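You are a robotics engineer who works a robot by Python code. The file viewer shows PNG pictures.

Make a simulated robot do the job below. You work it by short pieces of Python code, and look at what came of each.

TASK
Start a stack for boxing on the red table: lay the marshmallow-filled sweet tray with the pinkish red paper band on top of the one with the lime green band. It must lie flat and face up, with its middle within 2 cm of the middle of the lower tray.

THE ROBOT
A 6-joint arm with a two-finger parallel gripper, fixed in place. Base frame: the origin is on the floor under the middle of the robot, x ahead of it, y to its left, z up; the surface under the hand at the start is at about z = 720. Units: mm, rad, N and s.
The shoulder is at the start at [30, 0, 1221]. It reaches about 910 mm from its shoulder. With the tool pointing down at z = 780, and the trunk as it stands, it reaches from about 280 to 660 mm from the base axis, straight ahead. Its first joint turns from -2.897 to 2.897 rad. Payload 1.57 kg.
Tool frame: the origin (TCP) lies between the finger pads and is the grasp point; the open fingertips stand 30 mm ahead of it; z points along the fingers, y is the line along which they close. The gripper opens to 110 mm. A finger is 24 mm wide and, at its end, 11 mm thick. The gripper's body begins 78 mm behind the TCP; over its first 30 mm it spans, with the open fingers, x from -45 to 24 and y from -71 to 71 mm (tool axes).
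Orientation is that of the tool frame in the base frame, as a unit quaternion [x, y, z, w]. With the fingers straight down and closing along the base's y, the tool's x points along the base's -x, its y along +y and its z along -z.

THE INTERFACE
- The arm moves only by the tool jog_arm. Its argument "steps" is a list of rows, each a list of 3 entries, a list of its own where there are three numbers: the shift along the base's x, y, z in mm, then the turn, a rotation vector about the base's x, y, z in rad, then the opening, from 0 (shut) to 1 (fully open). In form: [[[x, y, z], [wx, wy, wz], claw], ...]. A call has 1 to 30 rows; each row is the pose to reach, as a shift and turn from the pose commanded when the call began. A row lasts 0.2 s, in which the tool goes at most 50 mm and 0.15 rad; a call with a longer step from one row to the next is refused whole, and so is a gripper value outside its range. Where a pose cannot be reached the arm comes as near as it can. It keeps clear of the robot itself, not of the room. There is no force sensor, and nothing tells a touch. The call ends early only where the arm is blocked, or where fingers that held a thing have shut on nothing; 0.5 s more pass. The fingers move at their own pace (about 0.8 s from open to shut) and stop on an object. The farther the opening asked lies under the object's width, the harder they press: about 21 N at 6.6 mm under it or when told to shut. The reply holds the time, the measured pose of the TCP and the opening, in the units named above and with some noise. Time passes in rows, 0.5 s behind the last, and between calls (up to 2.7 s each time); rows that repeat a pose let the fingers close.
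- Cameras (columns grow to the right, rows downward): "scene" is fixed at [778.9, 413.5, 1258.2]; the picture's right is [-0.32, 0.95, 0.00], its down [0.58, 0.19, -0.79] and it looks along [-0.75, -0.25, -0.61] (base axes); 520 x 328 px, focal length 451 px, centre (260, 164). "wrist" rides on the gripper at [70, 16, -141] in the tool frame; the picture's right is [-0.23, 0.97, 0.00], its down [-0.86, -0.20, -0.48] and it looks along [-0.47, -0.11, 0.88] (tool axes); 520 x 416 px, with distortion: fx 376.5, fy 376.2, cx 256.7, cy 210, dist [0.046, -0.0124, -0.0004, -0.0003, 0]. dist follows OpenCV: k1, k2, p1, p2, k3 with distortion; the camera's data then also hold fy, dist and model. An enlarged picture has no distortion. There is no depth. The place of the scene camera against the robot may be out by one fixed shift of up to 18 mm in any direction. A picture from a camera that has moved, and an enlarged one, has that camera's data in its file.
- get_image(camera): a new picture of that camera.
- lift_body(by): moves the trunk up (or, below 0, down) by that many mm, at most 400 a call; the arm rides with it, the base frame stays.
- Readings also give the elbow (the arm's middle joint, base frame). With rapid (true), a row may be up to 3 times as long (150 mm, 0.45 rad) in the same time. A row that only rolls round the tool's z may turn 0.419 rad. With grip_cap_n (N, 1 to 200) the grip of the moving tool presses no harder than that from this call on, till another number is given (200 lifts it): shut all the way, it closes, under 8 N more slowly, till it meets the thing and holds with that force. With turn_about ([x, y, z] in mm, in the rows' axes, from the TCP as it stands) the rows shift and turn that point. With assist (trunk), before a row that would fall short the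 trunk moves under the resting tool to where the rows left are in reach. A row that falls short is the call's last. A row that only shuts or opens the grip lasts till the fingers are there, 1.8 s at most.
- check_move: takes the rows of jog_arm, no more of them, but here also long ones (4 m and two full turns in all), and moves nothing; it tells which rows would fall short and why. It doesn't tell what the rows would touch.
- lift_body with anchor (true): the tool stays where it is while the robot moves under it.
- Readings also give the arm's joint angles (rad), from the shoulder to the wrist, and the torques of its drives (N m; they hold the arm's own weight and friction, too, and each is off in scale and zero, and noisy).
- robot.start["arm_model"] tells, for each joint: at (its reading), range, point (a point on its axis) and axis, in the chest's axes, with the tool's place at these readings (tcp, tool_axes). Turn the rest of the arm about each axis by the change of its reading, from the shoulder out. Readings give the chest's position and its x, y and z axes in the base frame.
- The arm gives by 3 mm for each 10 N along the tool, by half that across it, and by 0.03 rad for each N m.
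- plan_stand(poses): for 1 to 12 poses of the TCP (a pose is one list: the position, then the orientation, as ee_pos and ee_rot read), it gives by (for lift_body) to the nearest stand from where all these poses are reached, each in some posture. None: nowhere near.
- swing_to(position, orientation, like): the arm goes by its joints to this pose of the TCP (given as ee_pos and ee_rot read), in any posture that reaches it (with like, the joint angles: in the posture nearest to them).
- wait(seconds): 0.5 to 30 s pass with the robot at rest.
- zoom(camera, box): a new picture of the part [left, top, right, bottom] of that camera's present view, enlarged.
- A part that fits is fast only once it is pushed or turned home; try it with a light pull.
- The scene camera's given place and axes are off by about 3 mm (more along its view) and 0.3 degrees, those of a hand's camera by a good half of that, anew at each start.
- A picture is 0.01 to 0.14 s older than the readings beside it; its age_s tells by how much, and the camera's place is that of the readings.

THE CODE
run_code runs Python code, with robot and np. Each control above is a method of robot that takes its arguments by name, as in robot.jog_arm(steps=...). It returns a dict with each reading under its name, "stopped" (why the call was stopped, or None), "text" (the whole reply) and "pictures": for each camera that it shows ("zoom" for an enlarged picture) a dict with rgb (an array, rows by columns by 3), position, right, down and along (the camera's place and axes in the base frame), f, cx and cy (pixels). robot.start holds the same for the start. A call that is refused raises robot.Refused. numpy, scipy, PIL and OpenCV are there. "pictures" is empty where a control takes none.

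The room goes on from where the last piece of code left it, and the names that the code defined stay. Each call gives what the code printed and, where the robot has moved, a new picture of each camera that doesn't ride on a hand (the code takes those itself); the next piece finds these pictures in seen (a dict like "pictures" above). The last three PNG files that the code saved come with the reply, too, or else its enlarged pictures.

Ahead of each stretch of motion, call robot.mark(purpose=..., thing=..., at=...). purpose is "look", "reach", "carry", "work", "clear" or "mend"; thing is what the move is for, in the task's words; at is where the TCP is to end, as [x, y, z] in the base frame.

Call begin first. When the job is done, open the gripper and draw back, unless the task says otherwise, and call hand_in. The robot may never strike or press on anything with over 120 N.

Request:
begin()

```text
The code runs in /workdir/runs/start0.
t: 0.0
ee_pos: [296.8, 390.6, 1000.6]
ee_rot: [0.0, 1.0, 0.0, 0.0]
opening: 110.2
joint angles: [-0.972, 0.681, 0.0, 1.773, -0.209, 0.801, 0.764]
joint torques: [-1.25, -18.28, -0.01, -3.15, 0.02, -0.14, -0.13]
elbow: [167.4, 203.6, 1464.9]
trunk travel left (down, up): [-214.0, 376.0]
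chest position: [0.2, 0.9, 1220.7]
chest axes: [[1.0, 0.0, 0.0], [0.0, 1.0, 0.0], [0.0, 0.0, 1.0]]
at 0 s; pictures: scene
```

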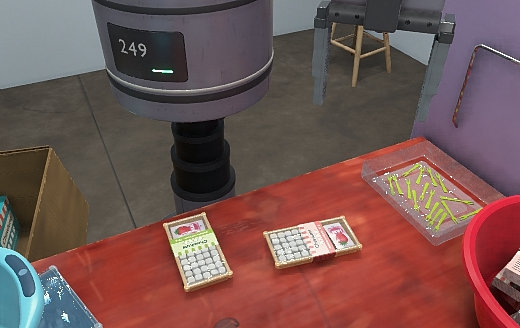

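```python
from PIL import Image
s=robot.start
print({k:v for k,v in s.items() if k not in('pictures',)})
for k,p in s['pictures'].items(): print(k,{a:b for a,b in p.items() if a!='rgb'})
z1=robot.zoom(camera='scene',box=[150,195,250,305]); z2=robot.zoom(camera='scene',box=[255,200,370,280])
w=robot.get_image(camera='wrist')
for n,r in (('z1',z1),('z2',z2),('w',w)):
    for k,p in r['pictures'].items():
        print(n,k,p['rgb'].shape,{a:b for a,b in p.items() if a!='rgb'})
        Image.fromarray(p['rgb']).save(n+'.png')
```

```text
{'stopped': None, 'text': 't: 0.0\nee_pos: [296.8, 390.6, 1000.6]\nee_rot: [0.0, 1.0, 0.0, 0.0]\nopening: 110.2\njoint angles: [-0.972, 0.681, 0.0, 1.773, -0.209, 0.801, 0.764]\njoint torques: [-1.25, -18.28, -0.01, -3.15, 0.02, -0.14, -0.13]\nelbow: [167.4, 203.6, 1464.9]\ntrunk travel left (down, up): [-214.0, 376.0]\nchest position: [0.2, 0.9, 1220.7]\nchest axes: [[1.0, 0.0, 0.0], [0.0, 1.0, 0.0], [0.0, 0.0, 1.0]]', 't': 0.0, 'ee_pos': [296.8, 390.6, 1000.6], 'ee_rot': [0.0, 1.0, 0.0, 0.0], 'opening': 110.2, 'joint angles': [-0.972, 0.681, 0.0, 1.773, -0.209, 0.801, 0.764], 'joint torques': [-1.25, -18.28, -0.01, -3.15, 0.02, -0.14, -0.13], 'elbow': [167.4, 203.6, 1464.9], 'trunk travel left (down, up)': [-214.0, 376.0], 'chest position': [0.2, 0.9, 1220.7], 'chest axes': [[1.0, 0.0, 0.0], [0.0, 1.0, 0.0], [0.0, 0.0, 1.0]], 'arm_model': {'at': [-0.97232, 0.67981, 0.0, 1.77291, -0.20857, 0.80111, 0.76376], 'range': [[-2.86234, 2.86234], [-1.46608, 2.05949], [0.0, 0.0], [0.03491, 2.56563], [-2.86234, 2.86234], [-2.86234, 2.86234], [-3.00197, 3.00197]], 'point': [[30.0, 0.0, -161.9], [30.0, 0.0, 0.0], [66.5, 53.5, 80.1], [167.5, 201.7, 243.9], [219.7, 278.2, 188.9], [296.9, 391.4, 22.6], [296.9, 391.4, -47.4]], 'axis': [[0.0, 0.0, -1.0], [-0.8262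, 0.5634, 0.0], [0.0, 0.0, 0.0], [-0.8262, 0.5634, 0.0], [0.3581, 0.5251, -0.772], [-0.5988, 0.6255, -0.5001], [0.0, 0.0, -1.0]], 'slides': [False, False, False, False, False, False, False], 'tcp': [296.9, 391.4, -220.4], 'tool_axes': [[-1.0, 0.0001, 0.0], [0.0001, 1.0, 0.0], [0.0, 0.0, -1.0]]}}
scene {'position': array([ 778.9,  413.5, 1258.2]), 'right': array([-0.3153,  0.949 ,  0.    ]), 'down': array([ 0.5828,  0.1936, -0.7892]), 'along': array([-0.749 , -0.2488, -0.6141]), 'f': 450.6, 'cx': 260.0, 'cy': 164.0, 'age_s': 0.071}
wrist {'position': array([ 226.9,  408.5, 1141.9]), 'right': array([2.281e-01, 9.736e-01, 1.000e-04]), 'down': array([ 0.8553, -0.2005,  0.4778]), 'along': array([ 0.4651, -0.1089, -0.8785]), 'f': 376.5, 'cx': 256.7, 'cy': 210.0, 'fy': 376.2, 'dist': array([ 0.046 , -0.0124, -0.0004, -0.0003,  0.    ]), 'model': 'radial', 'age_s': 0.024}
z1 zoom (328, 520, 3) {'position': array([ 778.9,  413.5, 1258.2]), 'right': array([-0.3153,  0.949 ,  0.    ]), 'down': array([ 0.5828,  0.1936, -0.7892]), 'along': array([-0.749 , -0.2488, -0.6141]), 'f': 1343.6, 'cx': 438.9, 'cy': -92.4, 'age_s': 0.071}
z2 zoom (328, 520, 3) {'position': array([ 778.9,  413.5, 1258.2]), 'right': array([-0.3153,  0.949 ,  0.    ]), 'down': array([ 0.5828,  0.1936, -0.7892]), 'along': array([-0.749 , -0.2488, -0.6141]), 'f': 1847.4, 'cx': 44.8, 'cy': -147.6, 'age_s': 0.071}
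w wrist (416, 520, 3) {'position': array([ 226.9,  408.5, 1141.9]), 'right': array([2.281e-01, 9.736e-01, 1.000e-04]), 'down': array([ 0.8553, -0.2005,  0.4778]), 'along': array([ 0.4651, -0.1089, -0.8785]), 'f': 376.5, 'cx': 256.7, 'cy': 210.0, 'fy': 376.2, 'dist': array([ 0.046 , -0.0124, -0.0004, -0.0003,  0.    ]), 'model': 'radial', 'age_s': 0.024}
at 0 s; pictures: z1.png, z2.png, w.png
```

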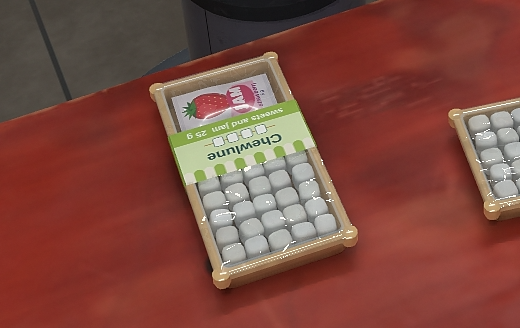

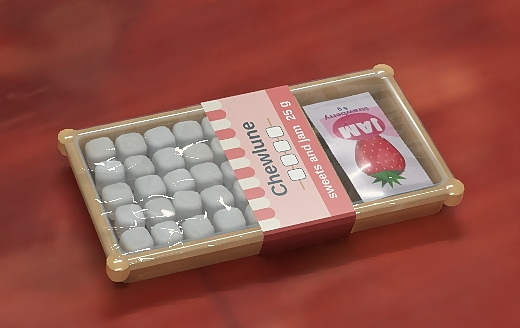

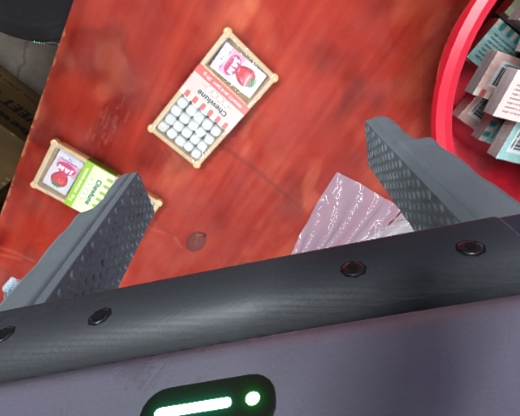

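```python
def P(r): return list(r['pictures'].values())[0]
z3=robot.zoom(camera='wrist',box=[135,15,295,180]); z4=robot.zoom(camera='wrist',box=[20,120,180,240])
for n,r in (('z3',z3),('z4',z4)):
    p=P(r);print(n,p['rgb'].shape,{a:b for a,b in p.items() if a!='rgb'})
    Image.fromarray(p['rgb']).resize((1040,832),Image.LANCZOS).save(n+'.png')
Image.fromarray(s['pictures']['scene']['rgb']).resize((1560,984),Image.LANCZOS).save('s.png')
```

```text
z3 (417, 520, 3) {'position': array([ 226.9,  408.5, 1141.9]), 'right': array([2.281e-01, 9.736e-01, 1.000e-04]), 'down': array([ 0.8553, -0.2005,  0.4778]), 'along': array([ 0.4651, -0.1089, -0.8785]), 'f': 964.0, 'cx': 365.9, 'cy': 493.5, 'age_s': 0.024}
z4 (417, 520, 3) {'position': array([ 226.9,  408.5, 1141.9]), 'right': array([2.281e-01, 9.736e-01, 1.000e-04]), 'down': array([ 0.8553, -0.2005,  0.4778]), 'along': array([ 0.4651, -0.1089, -0.8785]), 'f': 1250.6, 'cx': 773.5, 'cy': 307.6, 'age_s': 0.024}
at 0 s; pictures: z3.png, z4.png, s.png
```

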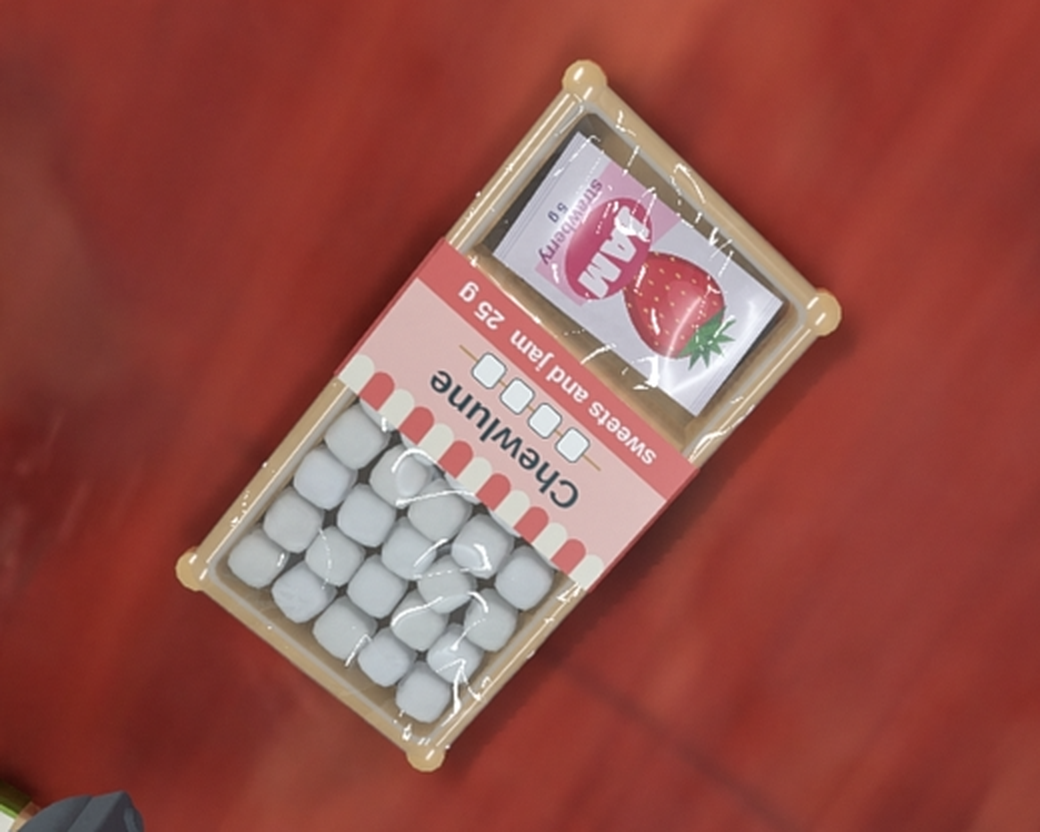

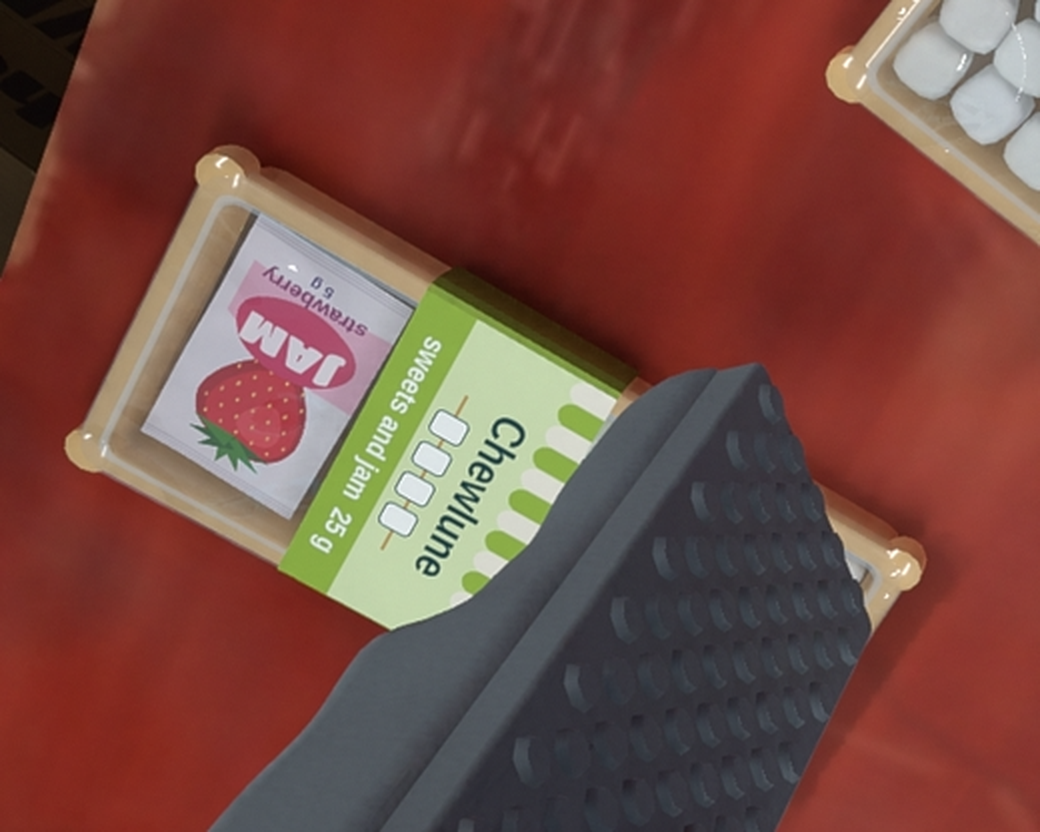

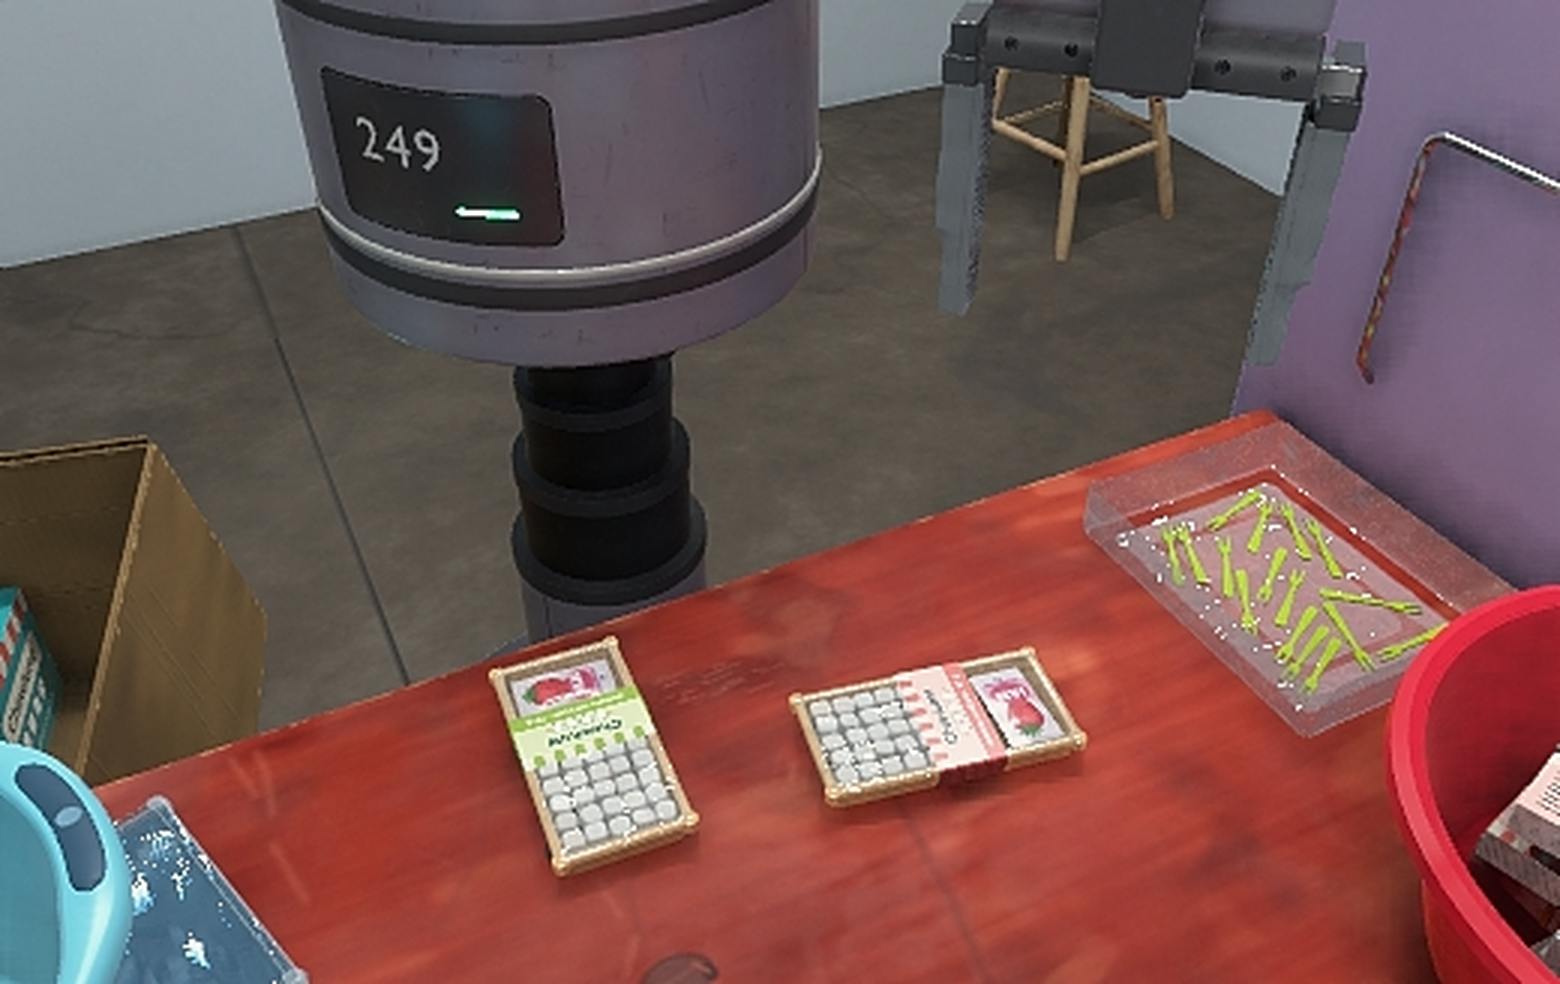

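```python
def ray(p,u,v):
    d=p['along']+p['right']*(u-p['cx'])/p['f']+p['down']*(v-p['cy'])/p.get('fy',p['f'])
    return np.array(p['position'],float),d/np.linalg.norm(d)
def tri(rs):
    A=np.zeros((3,3));b=np.zeros(3)
    for o,d in rs:
        M=np.eye(3)-np.outer(d,d);A+=M;b+=M@o
    x=np.linalg.solve(A,b)
    return x,[np.linalg.norm(np.cross(x-o,d)) for o,d in rs]
def onz(p,u,v,z):
    o,d=ray(p,u,v);return o+d*(z-o[2])/d[2]
def proj(p,x):
    d=np.array(x)-p['position'];return np.array([p['cx']+p['f']*(d@p['right'])/(d@p['along']),p['cy']+p.get('fy',p['f'])*(d@p['down'])/(d@p['along'])])
np.set_printoptions(precision=1,suppress=True)
Z1,Z2,Z3,Z4=map(P,(z1,z2,z3,z4))
# pink: corners (near robot,-y),(near,+y),(far,+y),(far,-y)
ps=[(67,136),(383,71),(454,187),(117,266)]
pw=[(195/2,568/2),(584/2,80/2),(820/2,311/2),(426/2,753/2)]
for a,b in zip(ps,pw):
    print('pink',tri([ray(Z2,*a),ray(Z3,*b)]),onz(Z2,*a,740),onz(Z3,*b,740))
gs=[(157,89),(271,57),(349,233),(221,277)]
gw=[(86/2,449/2),(220/2,172/2),(900/2,567/2),None]
for a,b in zip(gs,gw):
    if b: print('green',tri([ray(Z1,*a),ray(Z4,*b)]),onz(Z1,*a,740),onz(Z4,*b,740))
    else: print(onz(Z1,*a,740))
S=s['pictures']['scene']
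for y in (-55-5.5,55+5.5): print(proj(S,[296.8,390.6+y,970.6])*3)
```

```text
pink (array([314.6, 269.9, 742.8]), [np.float64(1.8694498131089987), np.float64(1.8694498131090027)]) [311.4 267.1 740. ] [315.2 270.9 740. ]
pink (array([243.2, 376. , 744.5]), [np.float64(0.36796655662746935), np.float64(0.3679665566275535)]) [238.5 375.3 740. ] [243.4 376.  740. ]
pink (array([293.8, 410.9, 743.4]), [np.float64(0.1678541546953076), np.float64(0.1678541546953297)]) [290.7 411.1 740. ] [294.4 410.8 740. ]
pink (array([366.3, 304.7, 740.6]), [np.float64(1.3611553486576489), np.float64(1.3611553486576273)]) [365.5 303.2 740. ] [366.4 305.9 740. ]
green (array([347.8, 114.2, 742.4]), [np.float64(2.2481412604328423), np.float64(2.2481412604328974)]) [344.5 110.2 740. ] [348.3 115.2 740. ]
green (array([306.7, 161.8, 743. ]), [np.float64(2.0113569029419893), np.float64(2.0113569029419653)]) [302.8 158.1 740. ] [307.2 162.4 740. ]
green (array([402.9, 245.3, 741.3]), [np.float64(2.0358632427882895), np.float64(2.0358632427882926)]) [401.3 242.7 740. ] [403.3 246.9 740. ]
[443.7 195.6 740. ]
[956.4 322.2]
[1260.2  372.5]
at 0 s; pictures: none, as the robot has not moved
```

```python
from scipy.spatial.transform import Rotation as R
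def prof(n):
    t=np.arange(1,n+1)/n
    return 0.5-0.5*np.cos(np.pi*t)
def line(d,yaw,claw,n):
    return [[(np.array(d)*a).tolist(),[0,0,float(yaw*a)],claw] for a in prof(n)]
p0=np.array([296.8,390.8,1000.5])
y1=np.radians(-55.6)
d1=np.array([304.5,340.5,830])-p0
rows=[[d1.tolist(),[0,0,y1],1],[(np.array([304.5,340.5,750])-p0).tolist(),[0,0,y1],1],[(np.array([304.5,340.5,820])-p0).tolist(),[0,0,y1],1],[(np.array([375.5,180.5,820])-p0).tolist(),[0,0,np.radians(41)],1],[(np.array([375.5,180.5,765])-p0).tolist(),[0,0,np.radians(41)],1],[(np.array([375.5,180.5,900])-p0).tolist(),[0,0,np.radians(41)],1]]
print(robot.check_move(steps=rows)['text'])
```

```text
every row is in reach
at 0 s; pictures: scene
```

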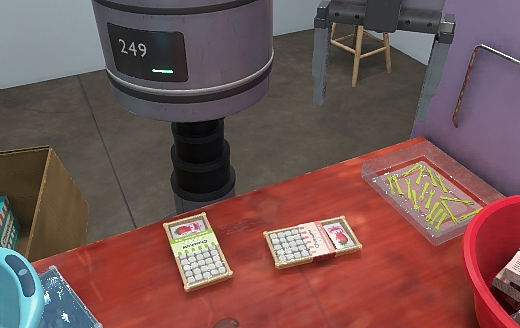

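```python
robot.mark(purpose='reach',thing='sweet tray with the pinkish red paper band',at=[304.5,340.5,754])
r=robot.jog_arm(steps=line(d1,y1,1.0,11)); print(r['text'])
cmd=p0+d1; yaw=y1
w2=robot.get_image(camera='wrist'); W2=P(w2)
Image.fromarray(W2['rgb']).resize((1040,832),Image.LANCZOS).save('w2.png')
print({a:b for a,b in W2.items() if a!='rgb'})
```

```text
t: 2.6
ee_pos: [303.9, 341.9, 829.5]
ee_rot: [0.467, 0.884, -0.002, -0.001]
opening: 110.2
joint angles: [-0.894, 1.031, 0.0, 1.82, -0.082, 0.339, 1.777]
joint torques: [-1.41, -19.68, -0.09, -1.47, -0.01, -0.24, -0.06]
elbow: [227.5, 245.1, 1367.4]
joints allow a turn about the tool's z of: [1.222, -4.712]
trunk travel left (down, up): [-214.0, 376.0]
chest position: [0.2, 0.8, 1220.7]
chest axes: [[1.0, 0.0, 0.0], [0.0, 1.0, 0.0001], [0.0, -0.0001, 1.0]]
{'position': array([278.6, 408.6, 971.9]), 'right': array([ 0.9,  0.4, -0. ]), 'down': array([ 0.3, -0.8,  0.5]), 'along': array([ 0.2, -0.4, -0.9]), 'f': 376.5, 'cx': 256.7, 'cy': 210.0, 'fy': 376.2, 'dist': array([ 0., -0., -0., -0.,  0.]), 'model': 'radial', 'age_s': 0.049}
at 3 s; pictures: scene, w2.png
```

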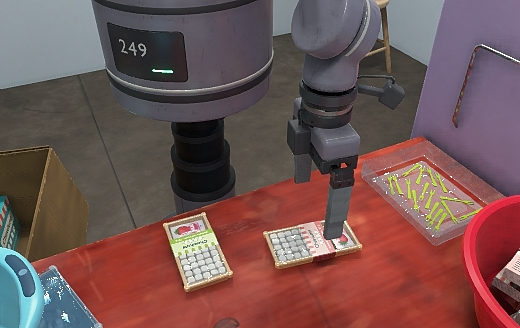

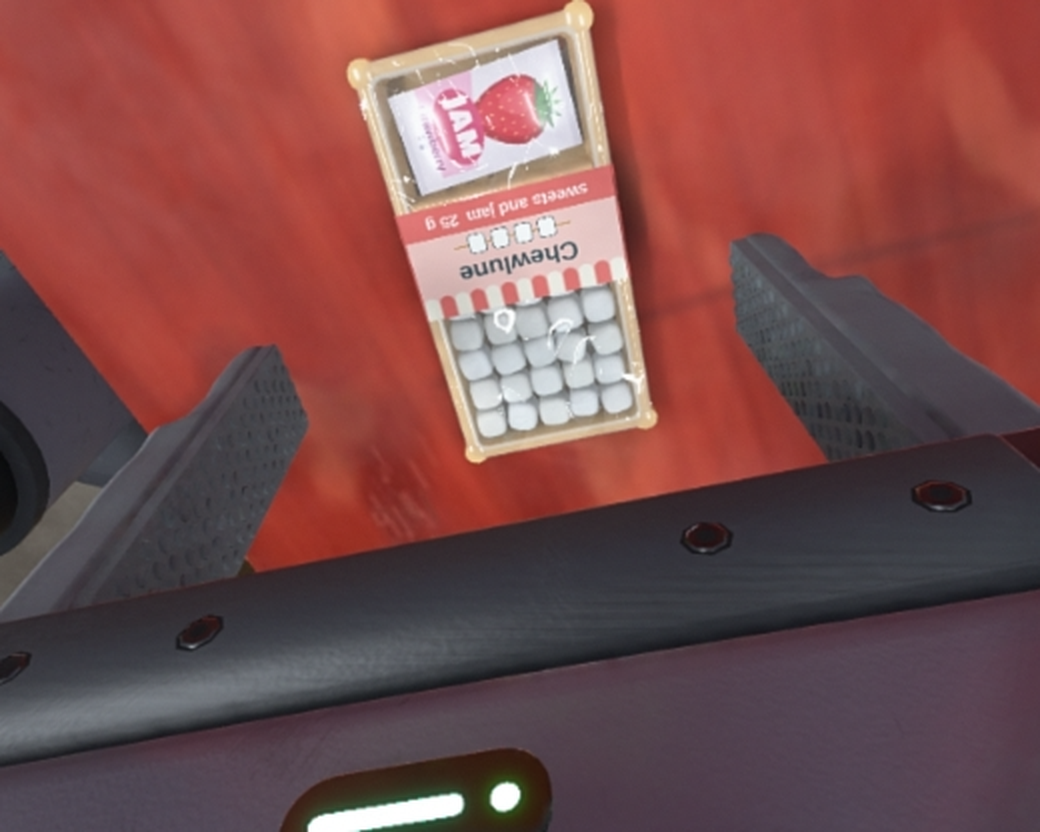

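```python
import cv2
def und(p,u,v):
    K=np.array([[p['f'],0,p['cx']],[0,p['fy'],p['cy']],[0,0,1]])
    q=cv2.undistortPoints(np.array([[[u,v]]],float),K,np.array(p['dist']),P=K)[0,0];return q
pw2=[(476,453),(361,74),(578,15),(647,419)]
C=[]
for a,b,c in zip(ps,pw,pw2):
    c=und(W2,c[0]/2,c[1]/2)
    x,e=tri([ray(Z3,*b),ray(W2,*c)]); x3,e3=tri([ray(Z3,*b),ray(W2,*c),ray(Z2,*a)])
    print(x,np.array(e),x3,np.array(e3),onz(W2,*c,740)); C.append(onz(W2,*c,741))
C=np.array(C);print(C.mean(0),[np.linalg.norm(C[i]-C[(i+1)%4]) for i in range(4)])
l=C[1]+C[2]-C[0]-C[3];print(np.degrees(np.arctan2(l[1],l[0])))
z5=robot.zoom(camera='scene',box=[262,222,349,277]);Z5=P(z5)
Image.fromarray(Z5['rgb']).resize((1560,984),Image.LANCZOS).save('z5.png')
z6=robot.zoom(camera='scene',box=[165,245,252,300]);Z6=P(z6)
Image.fromarray(Z6['rgb']).resize((1560,984),Image.LANCZOS).save('z6.png')
```

```text
[317.4 267.9 731.5] [0.4 0.4] [315.1 270.9 742. ] [0.7 2.7 3.2] [316.3 272.7 740. ]
[243.7 375.6 730.9] [0.4 0.4] [244.2 376.6 744.8] [1.1 1.8 1.1] [244.9 377.2 740. ]
[296.  411.6 730.8] [0.7 0.7] [294.4 411.3 743.9] [0.9 1.  0.2] [295.4 412.1 740. ]
[369.8 304.  732.1] [0.6 0.6] [366.8 305.6 740.4] [0.6 2.  2.3] [367.5 307.5 740. ]
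[305.9 342.7 741. ] [np.float64(126.05655196430298), np.float64(61.16981355655547), np.float64(126.51305834920116), np.float64(61.57619681506417)]
124.45183675911866
at 3 s; pictures: z5.png, z6.png
```

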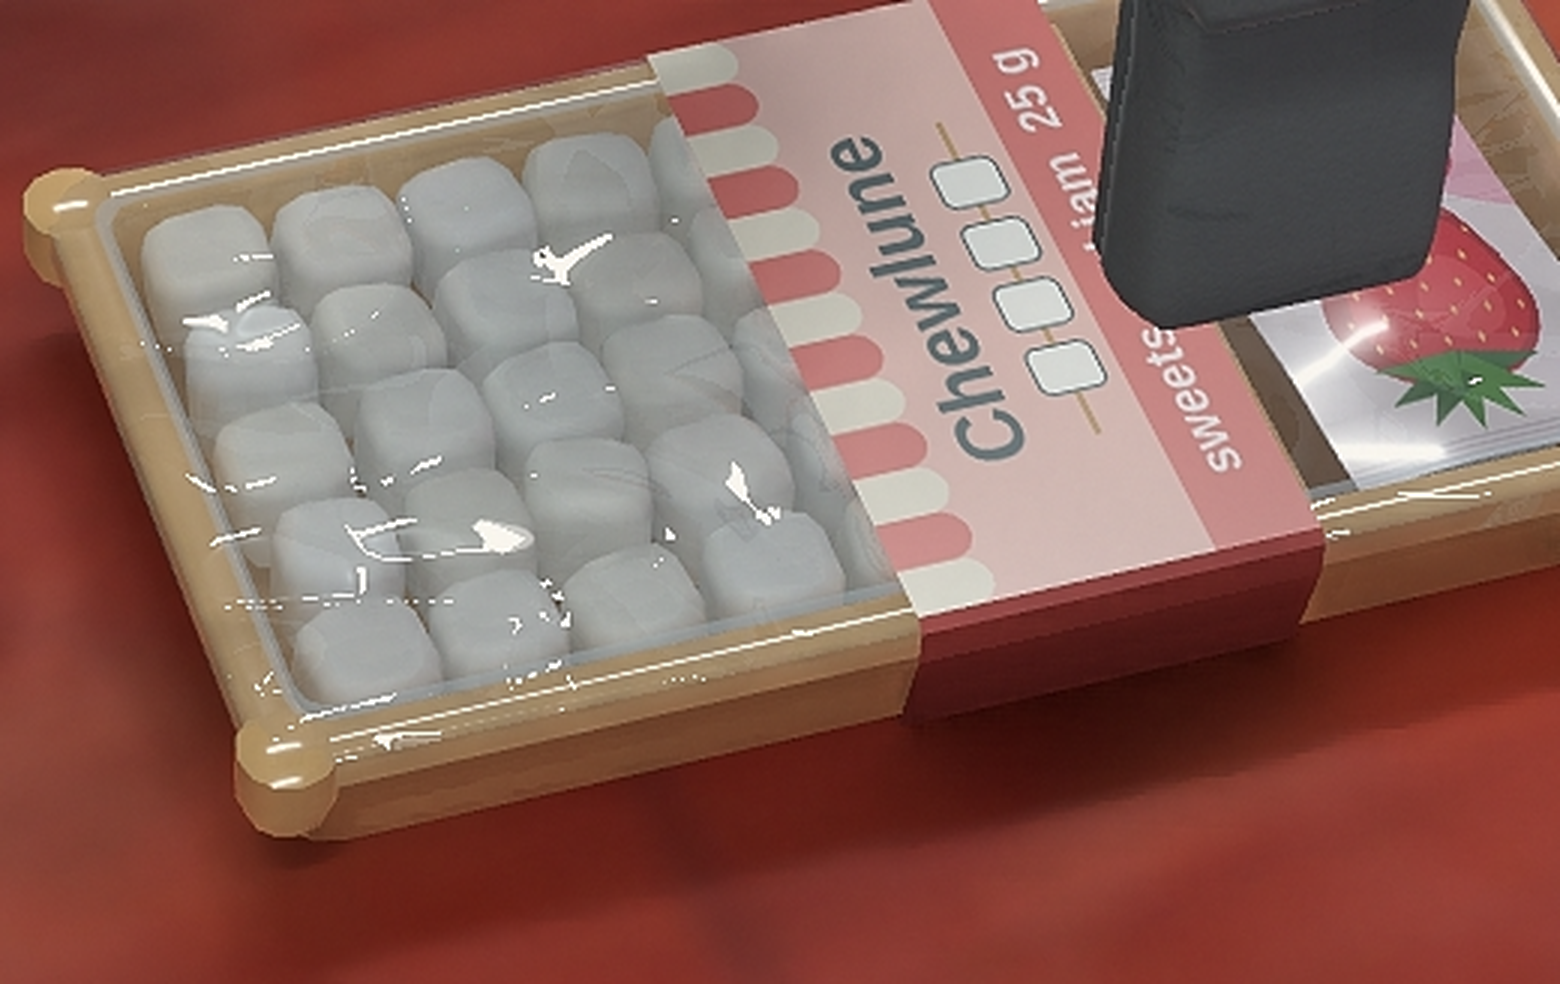

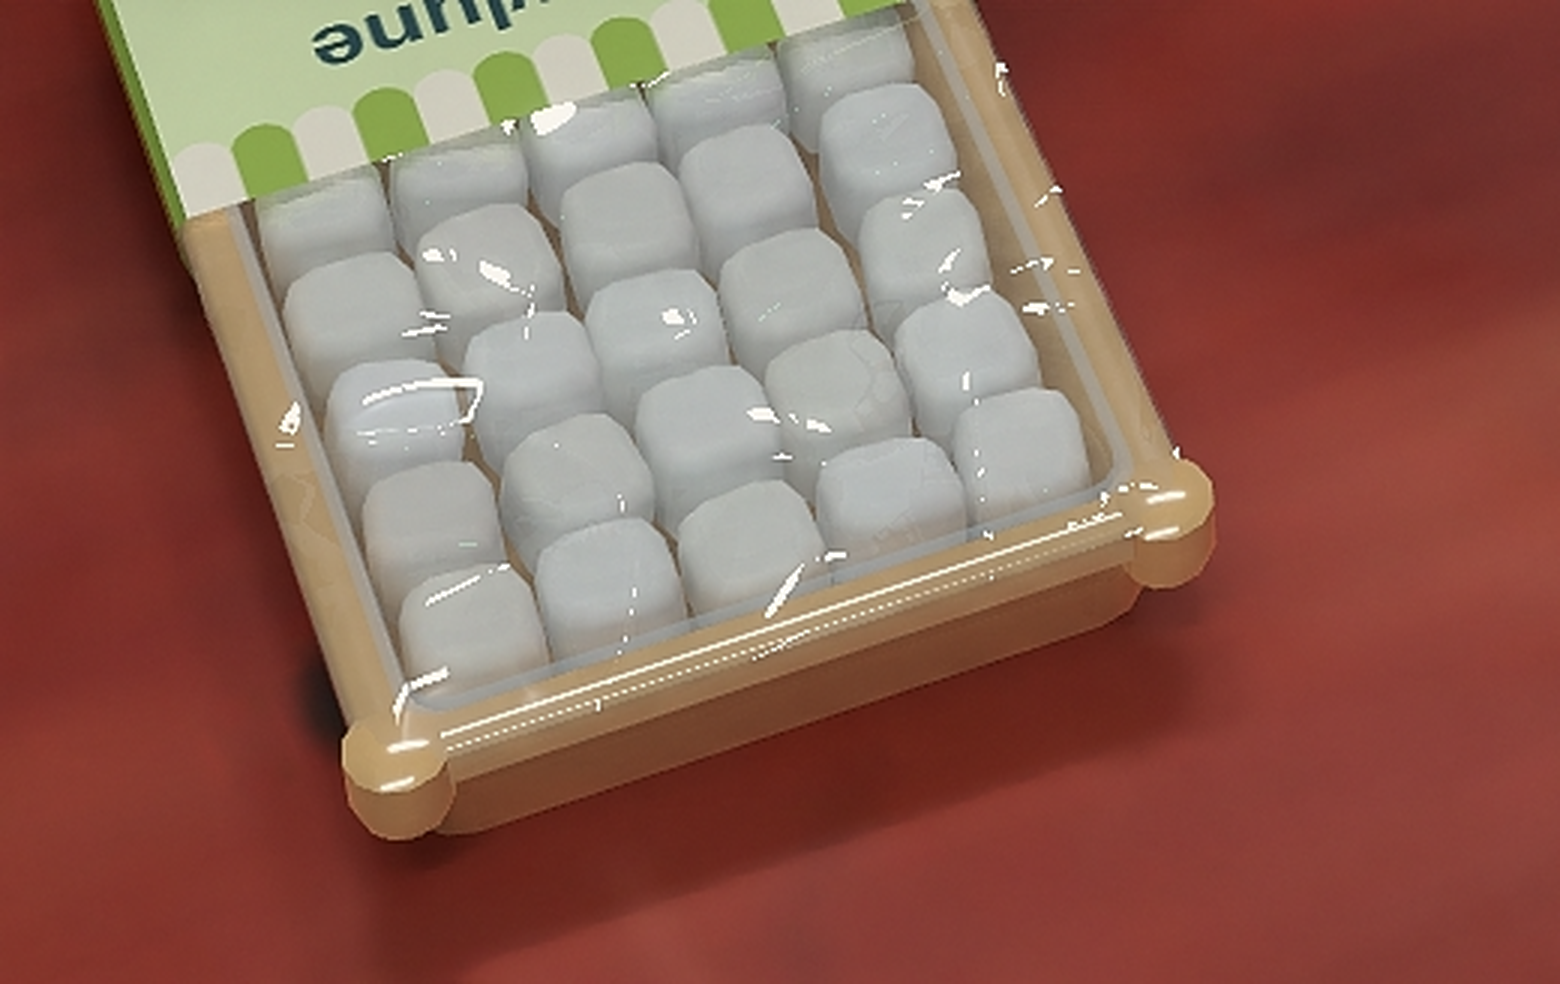

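```python
from PIL import ImageDraw
z7=robot.zoom(camera='scene',box=[260,155,390,245]);Z7=P(z7)
rr=z7 if 'ee_pos' in z7 else r
print(rr['ee_pos'],rr['ee_rot'])
Rt=R.from_quat(rr['ee_rot']);pt=np.array(rr['ee_pos'])
im=Image.fromarray(Z7['rgb']).resize((1560,984),Image.LANCZOS);dr=ImageDraw.Draw(im)
for sy in (-1,1):
    pts=[tuple(proj(Z7,pt+Rt.apply([x,sy*y,30]))*3) for x,y in ((-12,55),(12,55),(12,66),(-12,66),(-12,55))]
    print(np.array(pts))
    dr.line(pts,fill=(0,255,0),width=1)
im.save('z7.png')
z8=robot.zoom(camera='wrist',box=[120,0,420,240]);Z8=P(z8)
im=Image.fromarray(Z8['rgb']).resize((1560,Z8['rgb'].shape[0]*3),Image.LANCZOS);dr=ImageDraw.Draw(im)
for sy in (-1,1):
    pts=[tuple(proj(Z8,pt+Rt.apply([x,sy*y,30]))*3) for x,y in ((-12,55),(12,55),(12,66),(-12,66),(-12,55))]
    dr.line(pts,fill=(0,255,0),width=1)
im.save('z8.png')
Image.fromarray(Z3['rgb']).resize((1560,Z3['rgb'].shape[0]*3),Image.LANCZOS).save('z3b.png')
print({a:b for a,b in Z8.items() if a!='rgb'})
```

```text
[303.9, 341.9, 829.5] [0.467, 0.884, -0.002, -0.001]
[[460.5 386.3]
 [620.2 355.7]
 [592.7 307.2]
 [434.8 337.1]
 [460.5 386.3]]
[[ 757.1  952.2]
 [ 935.8  912.7]
 [ 972.1  976.8]
 [ 791.3 1017.4]
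 [ 757.1  952.2]]
{'position': array([278.6, 408.6, 971.9]), 'right': array([ 0.9,  0.4, -0. ]), 'down': array([ 0.3, -0.8,  0.5]), 'along': array([ 0.2, -0.4, -0.9]), 'f': 657.4, 'cx': 237.0, 'cy': 363.3, 'age_s': 0.049}
at 3 s; pictures: z7.png, z8.png, z3b.png
```

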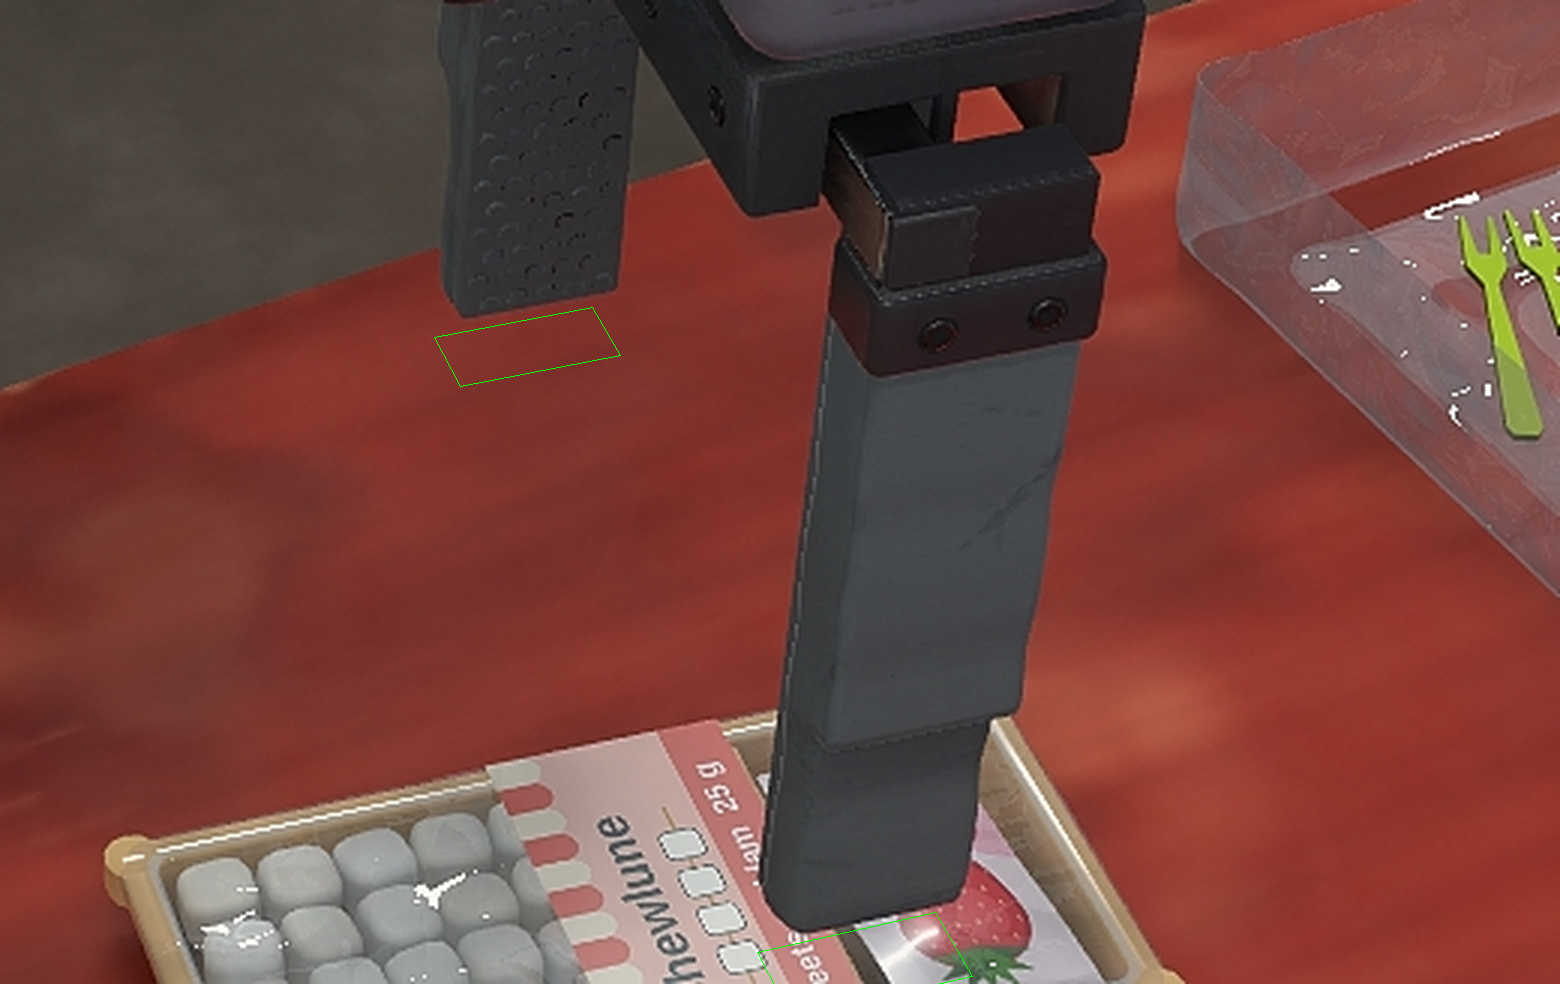

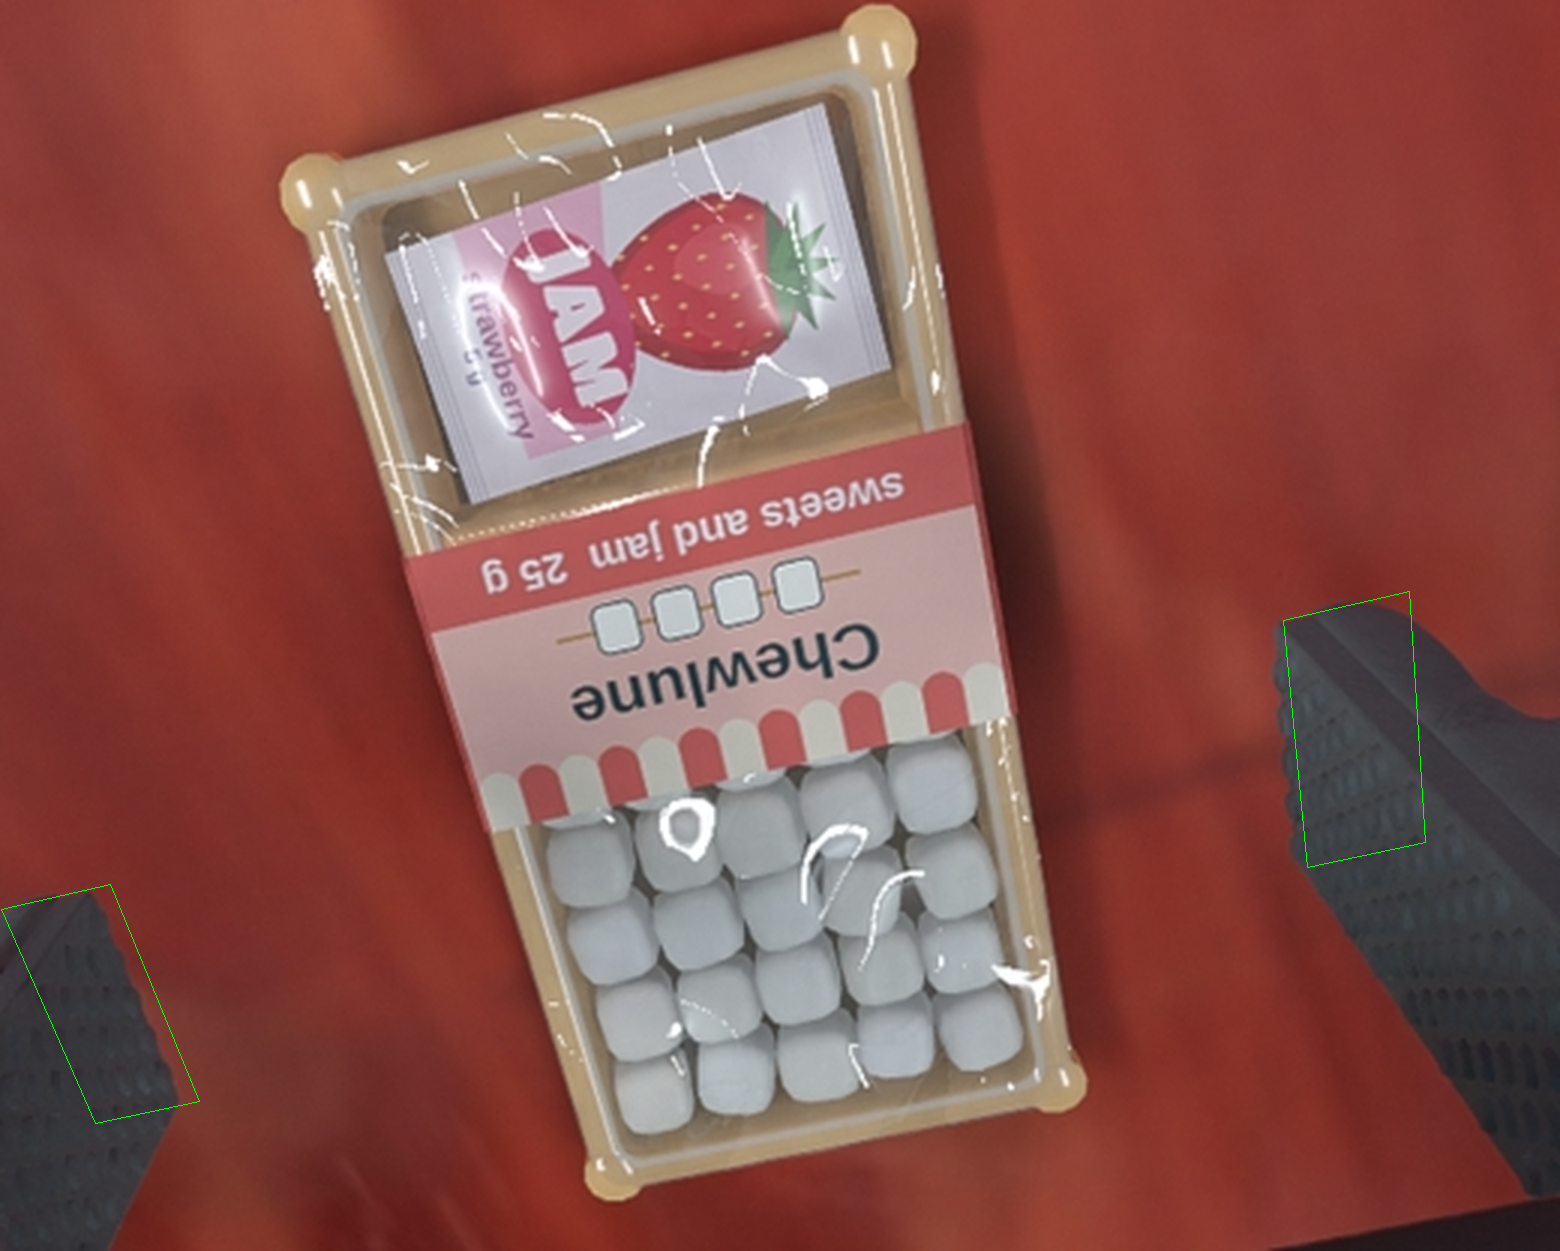

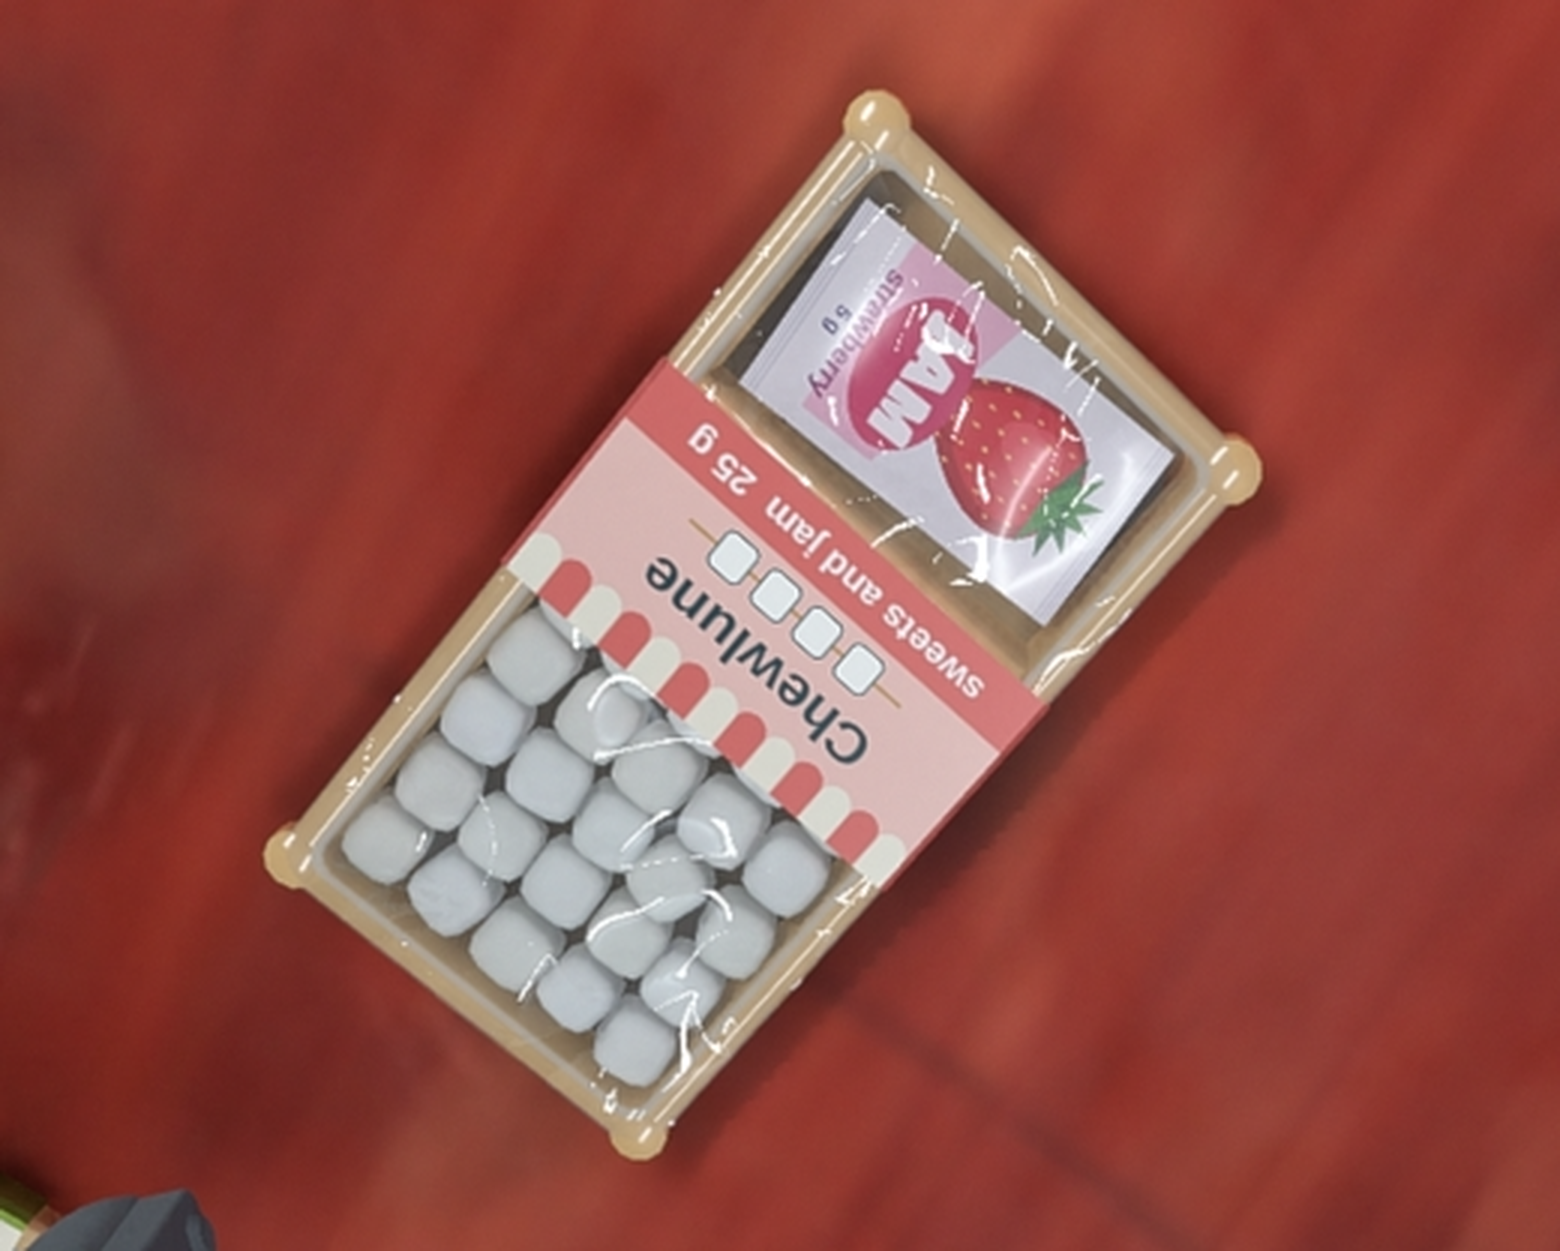

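```python
from scipy.optimize import least_squares
t3=lambda u,v:((u+.5)/3-.5,(v+.5)/3-.5)
t2=lambda u,v:((u+.5)/2-.5,(v+.5)/2-.5)
obs={
'A':[(Z8,t3(432,633)),(Z3,t3(623,417))],
'B':[(Z8,t3(972,506)),(Z3,t3(998,753)),(Z5,t3(1214,546))],
'C':[(Z8,t3(558,640)),(Z3,t3(690,521)),(Z5,t3(939,122))],
'D':[(Z8,t3(860,572)),(Z3,t3(900,706)),(Z5,t3(1099,433))],
's1':[(Z8,t3(616,627)),(Z3,t3(733,557)),(Z5,t3(970,183))],
's4':[(Z8,t3(797,585)),(Z3,t3(859,669)),(Z5,t3(1065,367))],
'c0':[(Z8,t3(615,1168)),(Z3,t3(293,851)),(Z5,t3(66,204))],
'c1':[(Z8,t3(316,191)),(Z3,t3(876,120)),(Z2,(383,71))],
'c2':[(Z8,t3(879,42)),(Z3,t3(1229,467)),(Z2,(454,187))],
'c3':[(Z8,t3(1056,1081)),(Z3,t3(639,1130)),(Z5,t3(286,750))],
'g0':[(Z4,t2(86,449)),(Z1,gs[0])],
'g1':[(Z4,t2(220,172)),(Z1,gs[1])],
'g2':[(Z4,t2(900,567)),(Z6,t3(1164,498))],
}
R0=R.from_quat([0,1,0,0])
def cam(p,x):
    q=dict(p)
    if abs(p['position'][0]-778.9)<1:
        dR=R.from_rotvec(x[3:6]);dp=x[0:3]
    else:
        k=0 if p['position'][2]>1100 else 1
        T=(R0,Rt)[k]
        dR=R.from_rotvec(T.apply(x[9:12])+x[15+6*k:18+6*k]);dp=T.apply(x[6:9])+x[12+6*k:15+6*k]
    q['position']=p['position']+dp
    for a in('right','down','along'): q[a]=dR.apply(p[a])
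    return q
fx=[(Z7,t3(461,318),[-12,-55,30],1.5),(Z7,t3(618,291),[12,-55,30],1.5),(Z7,t3(762,888),[-12,55,30],3),
    (Z8,t3(1283,622),[12,55,30],2),(Z8,t3(1298,860),[-12,55,30],2),(Z8,t3(92,890),[12,-55,30],2),(Z8,t3(180,1103),[-12,-55,30],2)]
names=list(obs)
sig=np.array([9]*3+[.005]*3+[1.8]*3+[.003]*3+([.4]*3+[.001]*3)*2)
def res(x):
    o=list(x[:24]/sig)
    for i,n in enumerate(names):
        for p,uv in obs[n]: o+=list((proj(cam(p,x),x[24+3*i:27+3*i])-uv)/0.7)
    for p,uv,X,sg in fx: o+=list((proj(cam(p,x),pt+Rt.apply(X))-uv)/sg)
    for uv,y in((t3(955,315),-60.5),(t3(1265,364),60.5)): o+=list((proj(cam(S,x),[296.8+12,390.6+y,970.6])-uv)/1.0)
    zz=x[26::3]
    o+=list((zz[:6]-zz[:6].mean())/.3)+list((zz[6:]-zz[6:].mean())/.5)
    return np.array(o)
x0=np.concatenate([np.zeros(24)]+[tri([ray(p,*uv) for p,uv in obs[n]])[0] for n in names])
sol=least_squares(res,x0,x_scale='jac');X=sol.x
sd=np.sqrt(np.diag(np.linalg.inv(sol.jac.T@sol.jac)))
print(sol.cost,X[:3],X[3:6]*1e3,X[6:9],X[9:12]*1e3)
pts={n:X[24+3*i:27+3*i] for i,n in enumerate(names)}
for i,n in enumerate(names): print(n,pts[n],sd[24+3*i:27+3*i])
zt=pts['g2'][2]
pts['g3']=onz(cam(Z6,X),*t3(395,752),zt)
pc=np.mean([pts['c%d'%i] for i in range(4)],0);gc=np.mean([pts['g%d'%i] for i in range(4)],0)
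l=pts['c1']+pts['c2']-pts['c0']-pts['c3'];g=pts['g0']+pts['g1']-pts['g2']-pts['g3']
print(pc,gc,np.degrees(np.arctan2(l[1],l[0])),np.degrees(np.arctan2(g[1],g[0]))%360,np.linalg.norm(l)/2,np.linalg.norm(g)/2)
# table plane by texture
def ortho(p,z,xs,ys):
    XX,YY=np.meshgrid(xs,ys);d=np.stack([XX,YY,np.full_like(XX,z)],-1)-p['position']
    a=d@p['right']/(d@p['along']);b=d@p['down']/(d@p['along'])
    if 'dist' in p:
        r2=a*a+b*b;k=1+p['dist'][0]*r2+p['dist'][1]*r2*r2;a=a*k;b=b*k
    return cv2.remap(p['rgb'],(p['cx']+p['f']*a).astype('f4'),(p['cy']+p.get('fy',p['f'])*b).astype('f4'),cv2.INTER_CUBIC)
W1=P(w)
z9=robot.zoom(camera='scene',box=[190,200,393,328]);Z9=P(z9)
xs=np.arange(200,530,.5);ys=np.arange(150,480,.5)
Image.fromarray(np.hstack([ortho(cam(p,X),715,xs,ys) for p in (Z9,W1,W2)])).save('o.png')
```

```text
22.328929819975148 [  2.3   3.4 -10.2] [-0.8  0.1  3.8] [-0.2  0.4  1.1] [-2.3 -3.1  1.8]
A [271.7 334.8 735.8] [0.4 0.4 0.7]
B [326.3 372.1 735.9] [0.3 0.3 0.7]
C [286.3 339.6 735.9] [0.3 0.3 0.7]
D [317.1 360.4 735.8] [0.3 0.3 0.7]
s1 [292.4 343.7 735.7] [0.3 0.3 0.7]
s4 [310.7 356.2 735.8] [0.3 0.3 0.7]
c0 [317.8 269.9 733.5] [0.4 0.5 0.7]
c1 [245.2 376.7 733.9] [0.4 0.3 0.8]
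c2 [297.  412.1 734. ] [0.4 0.3 0.7]
c3 [369.6 305.3 734. ] [0.4 0.4 0.7]
g0 [350.7 113.1 733.8] [0.6 0.9 0.8]
g1 [309.2 160.8 733.8] [0.5 0.8 0.8]
g2 [406.7 245.6 734.1] [0.5 0.6 0.8]
[307.4 341.  733.8] [378.6 179.5 733.9] 124.21994768561426 221.1361213876019 129.06898020377164 129.2942311548929
at 3 s; pictures: o.png
```

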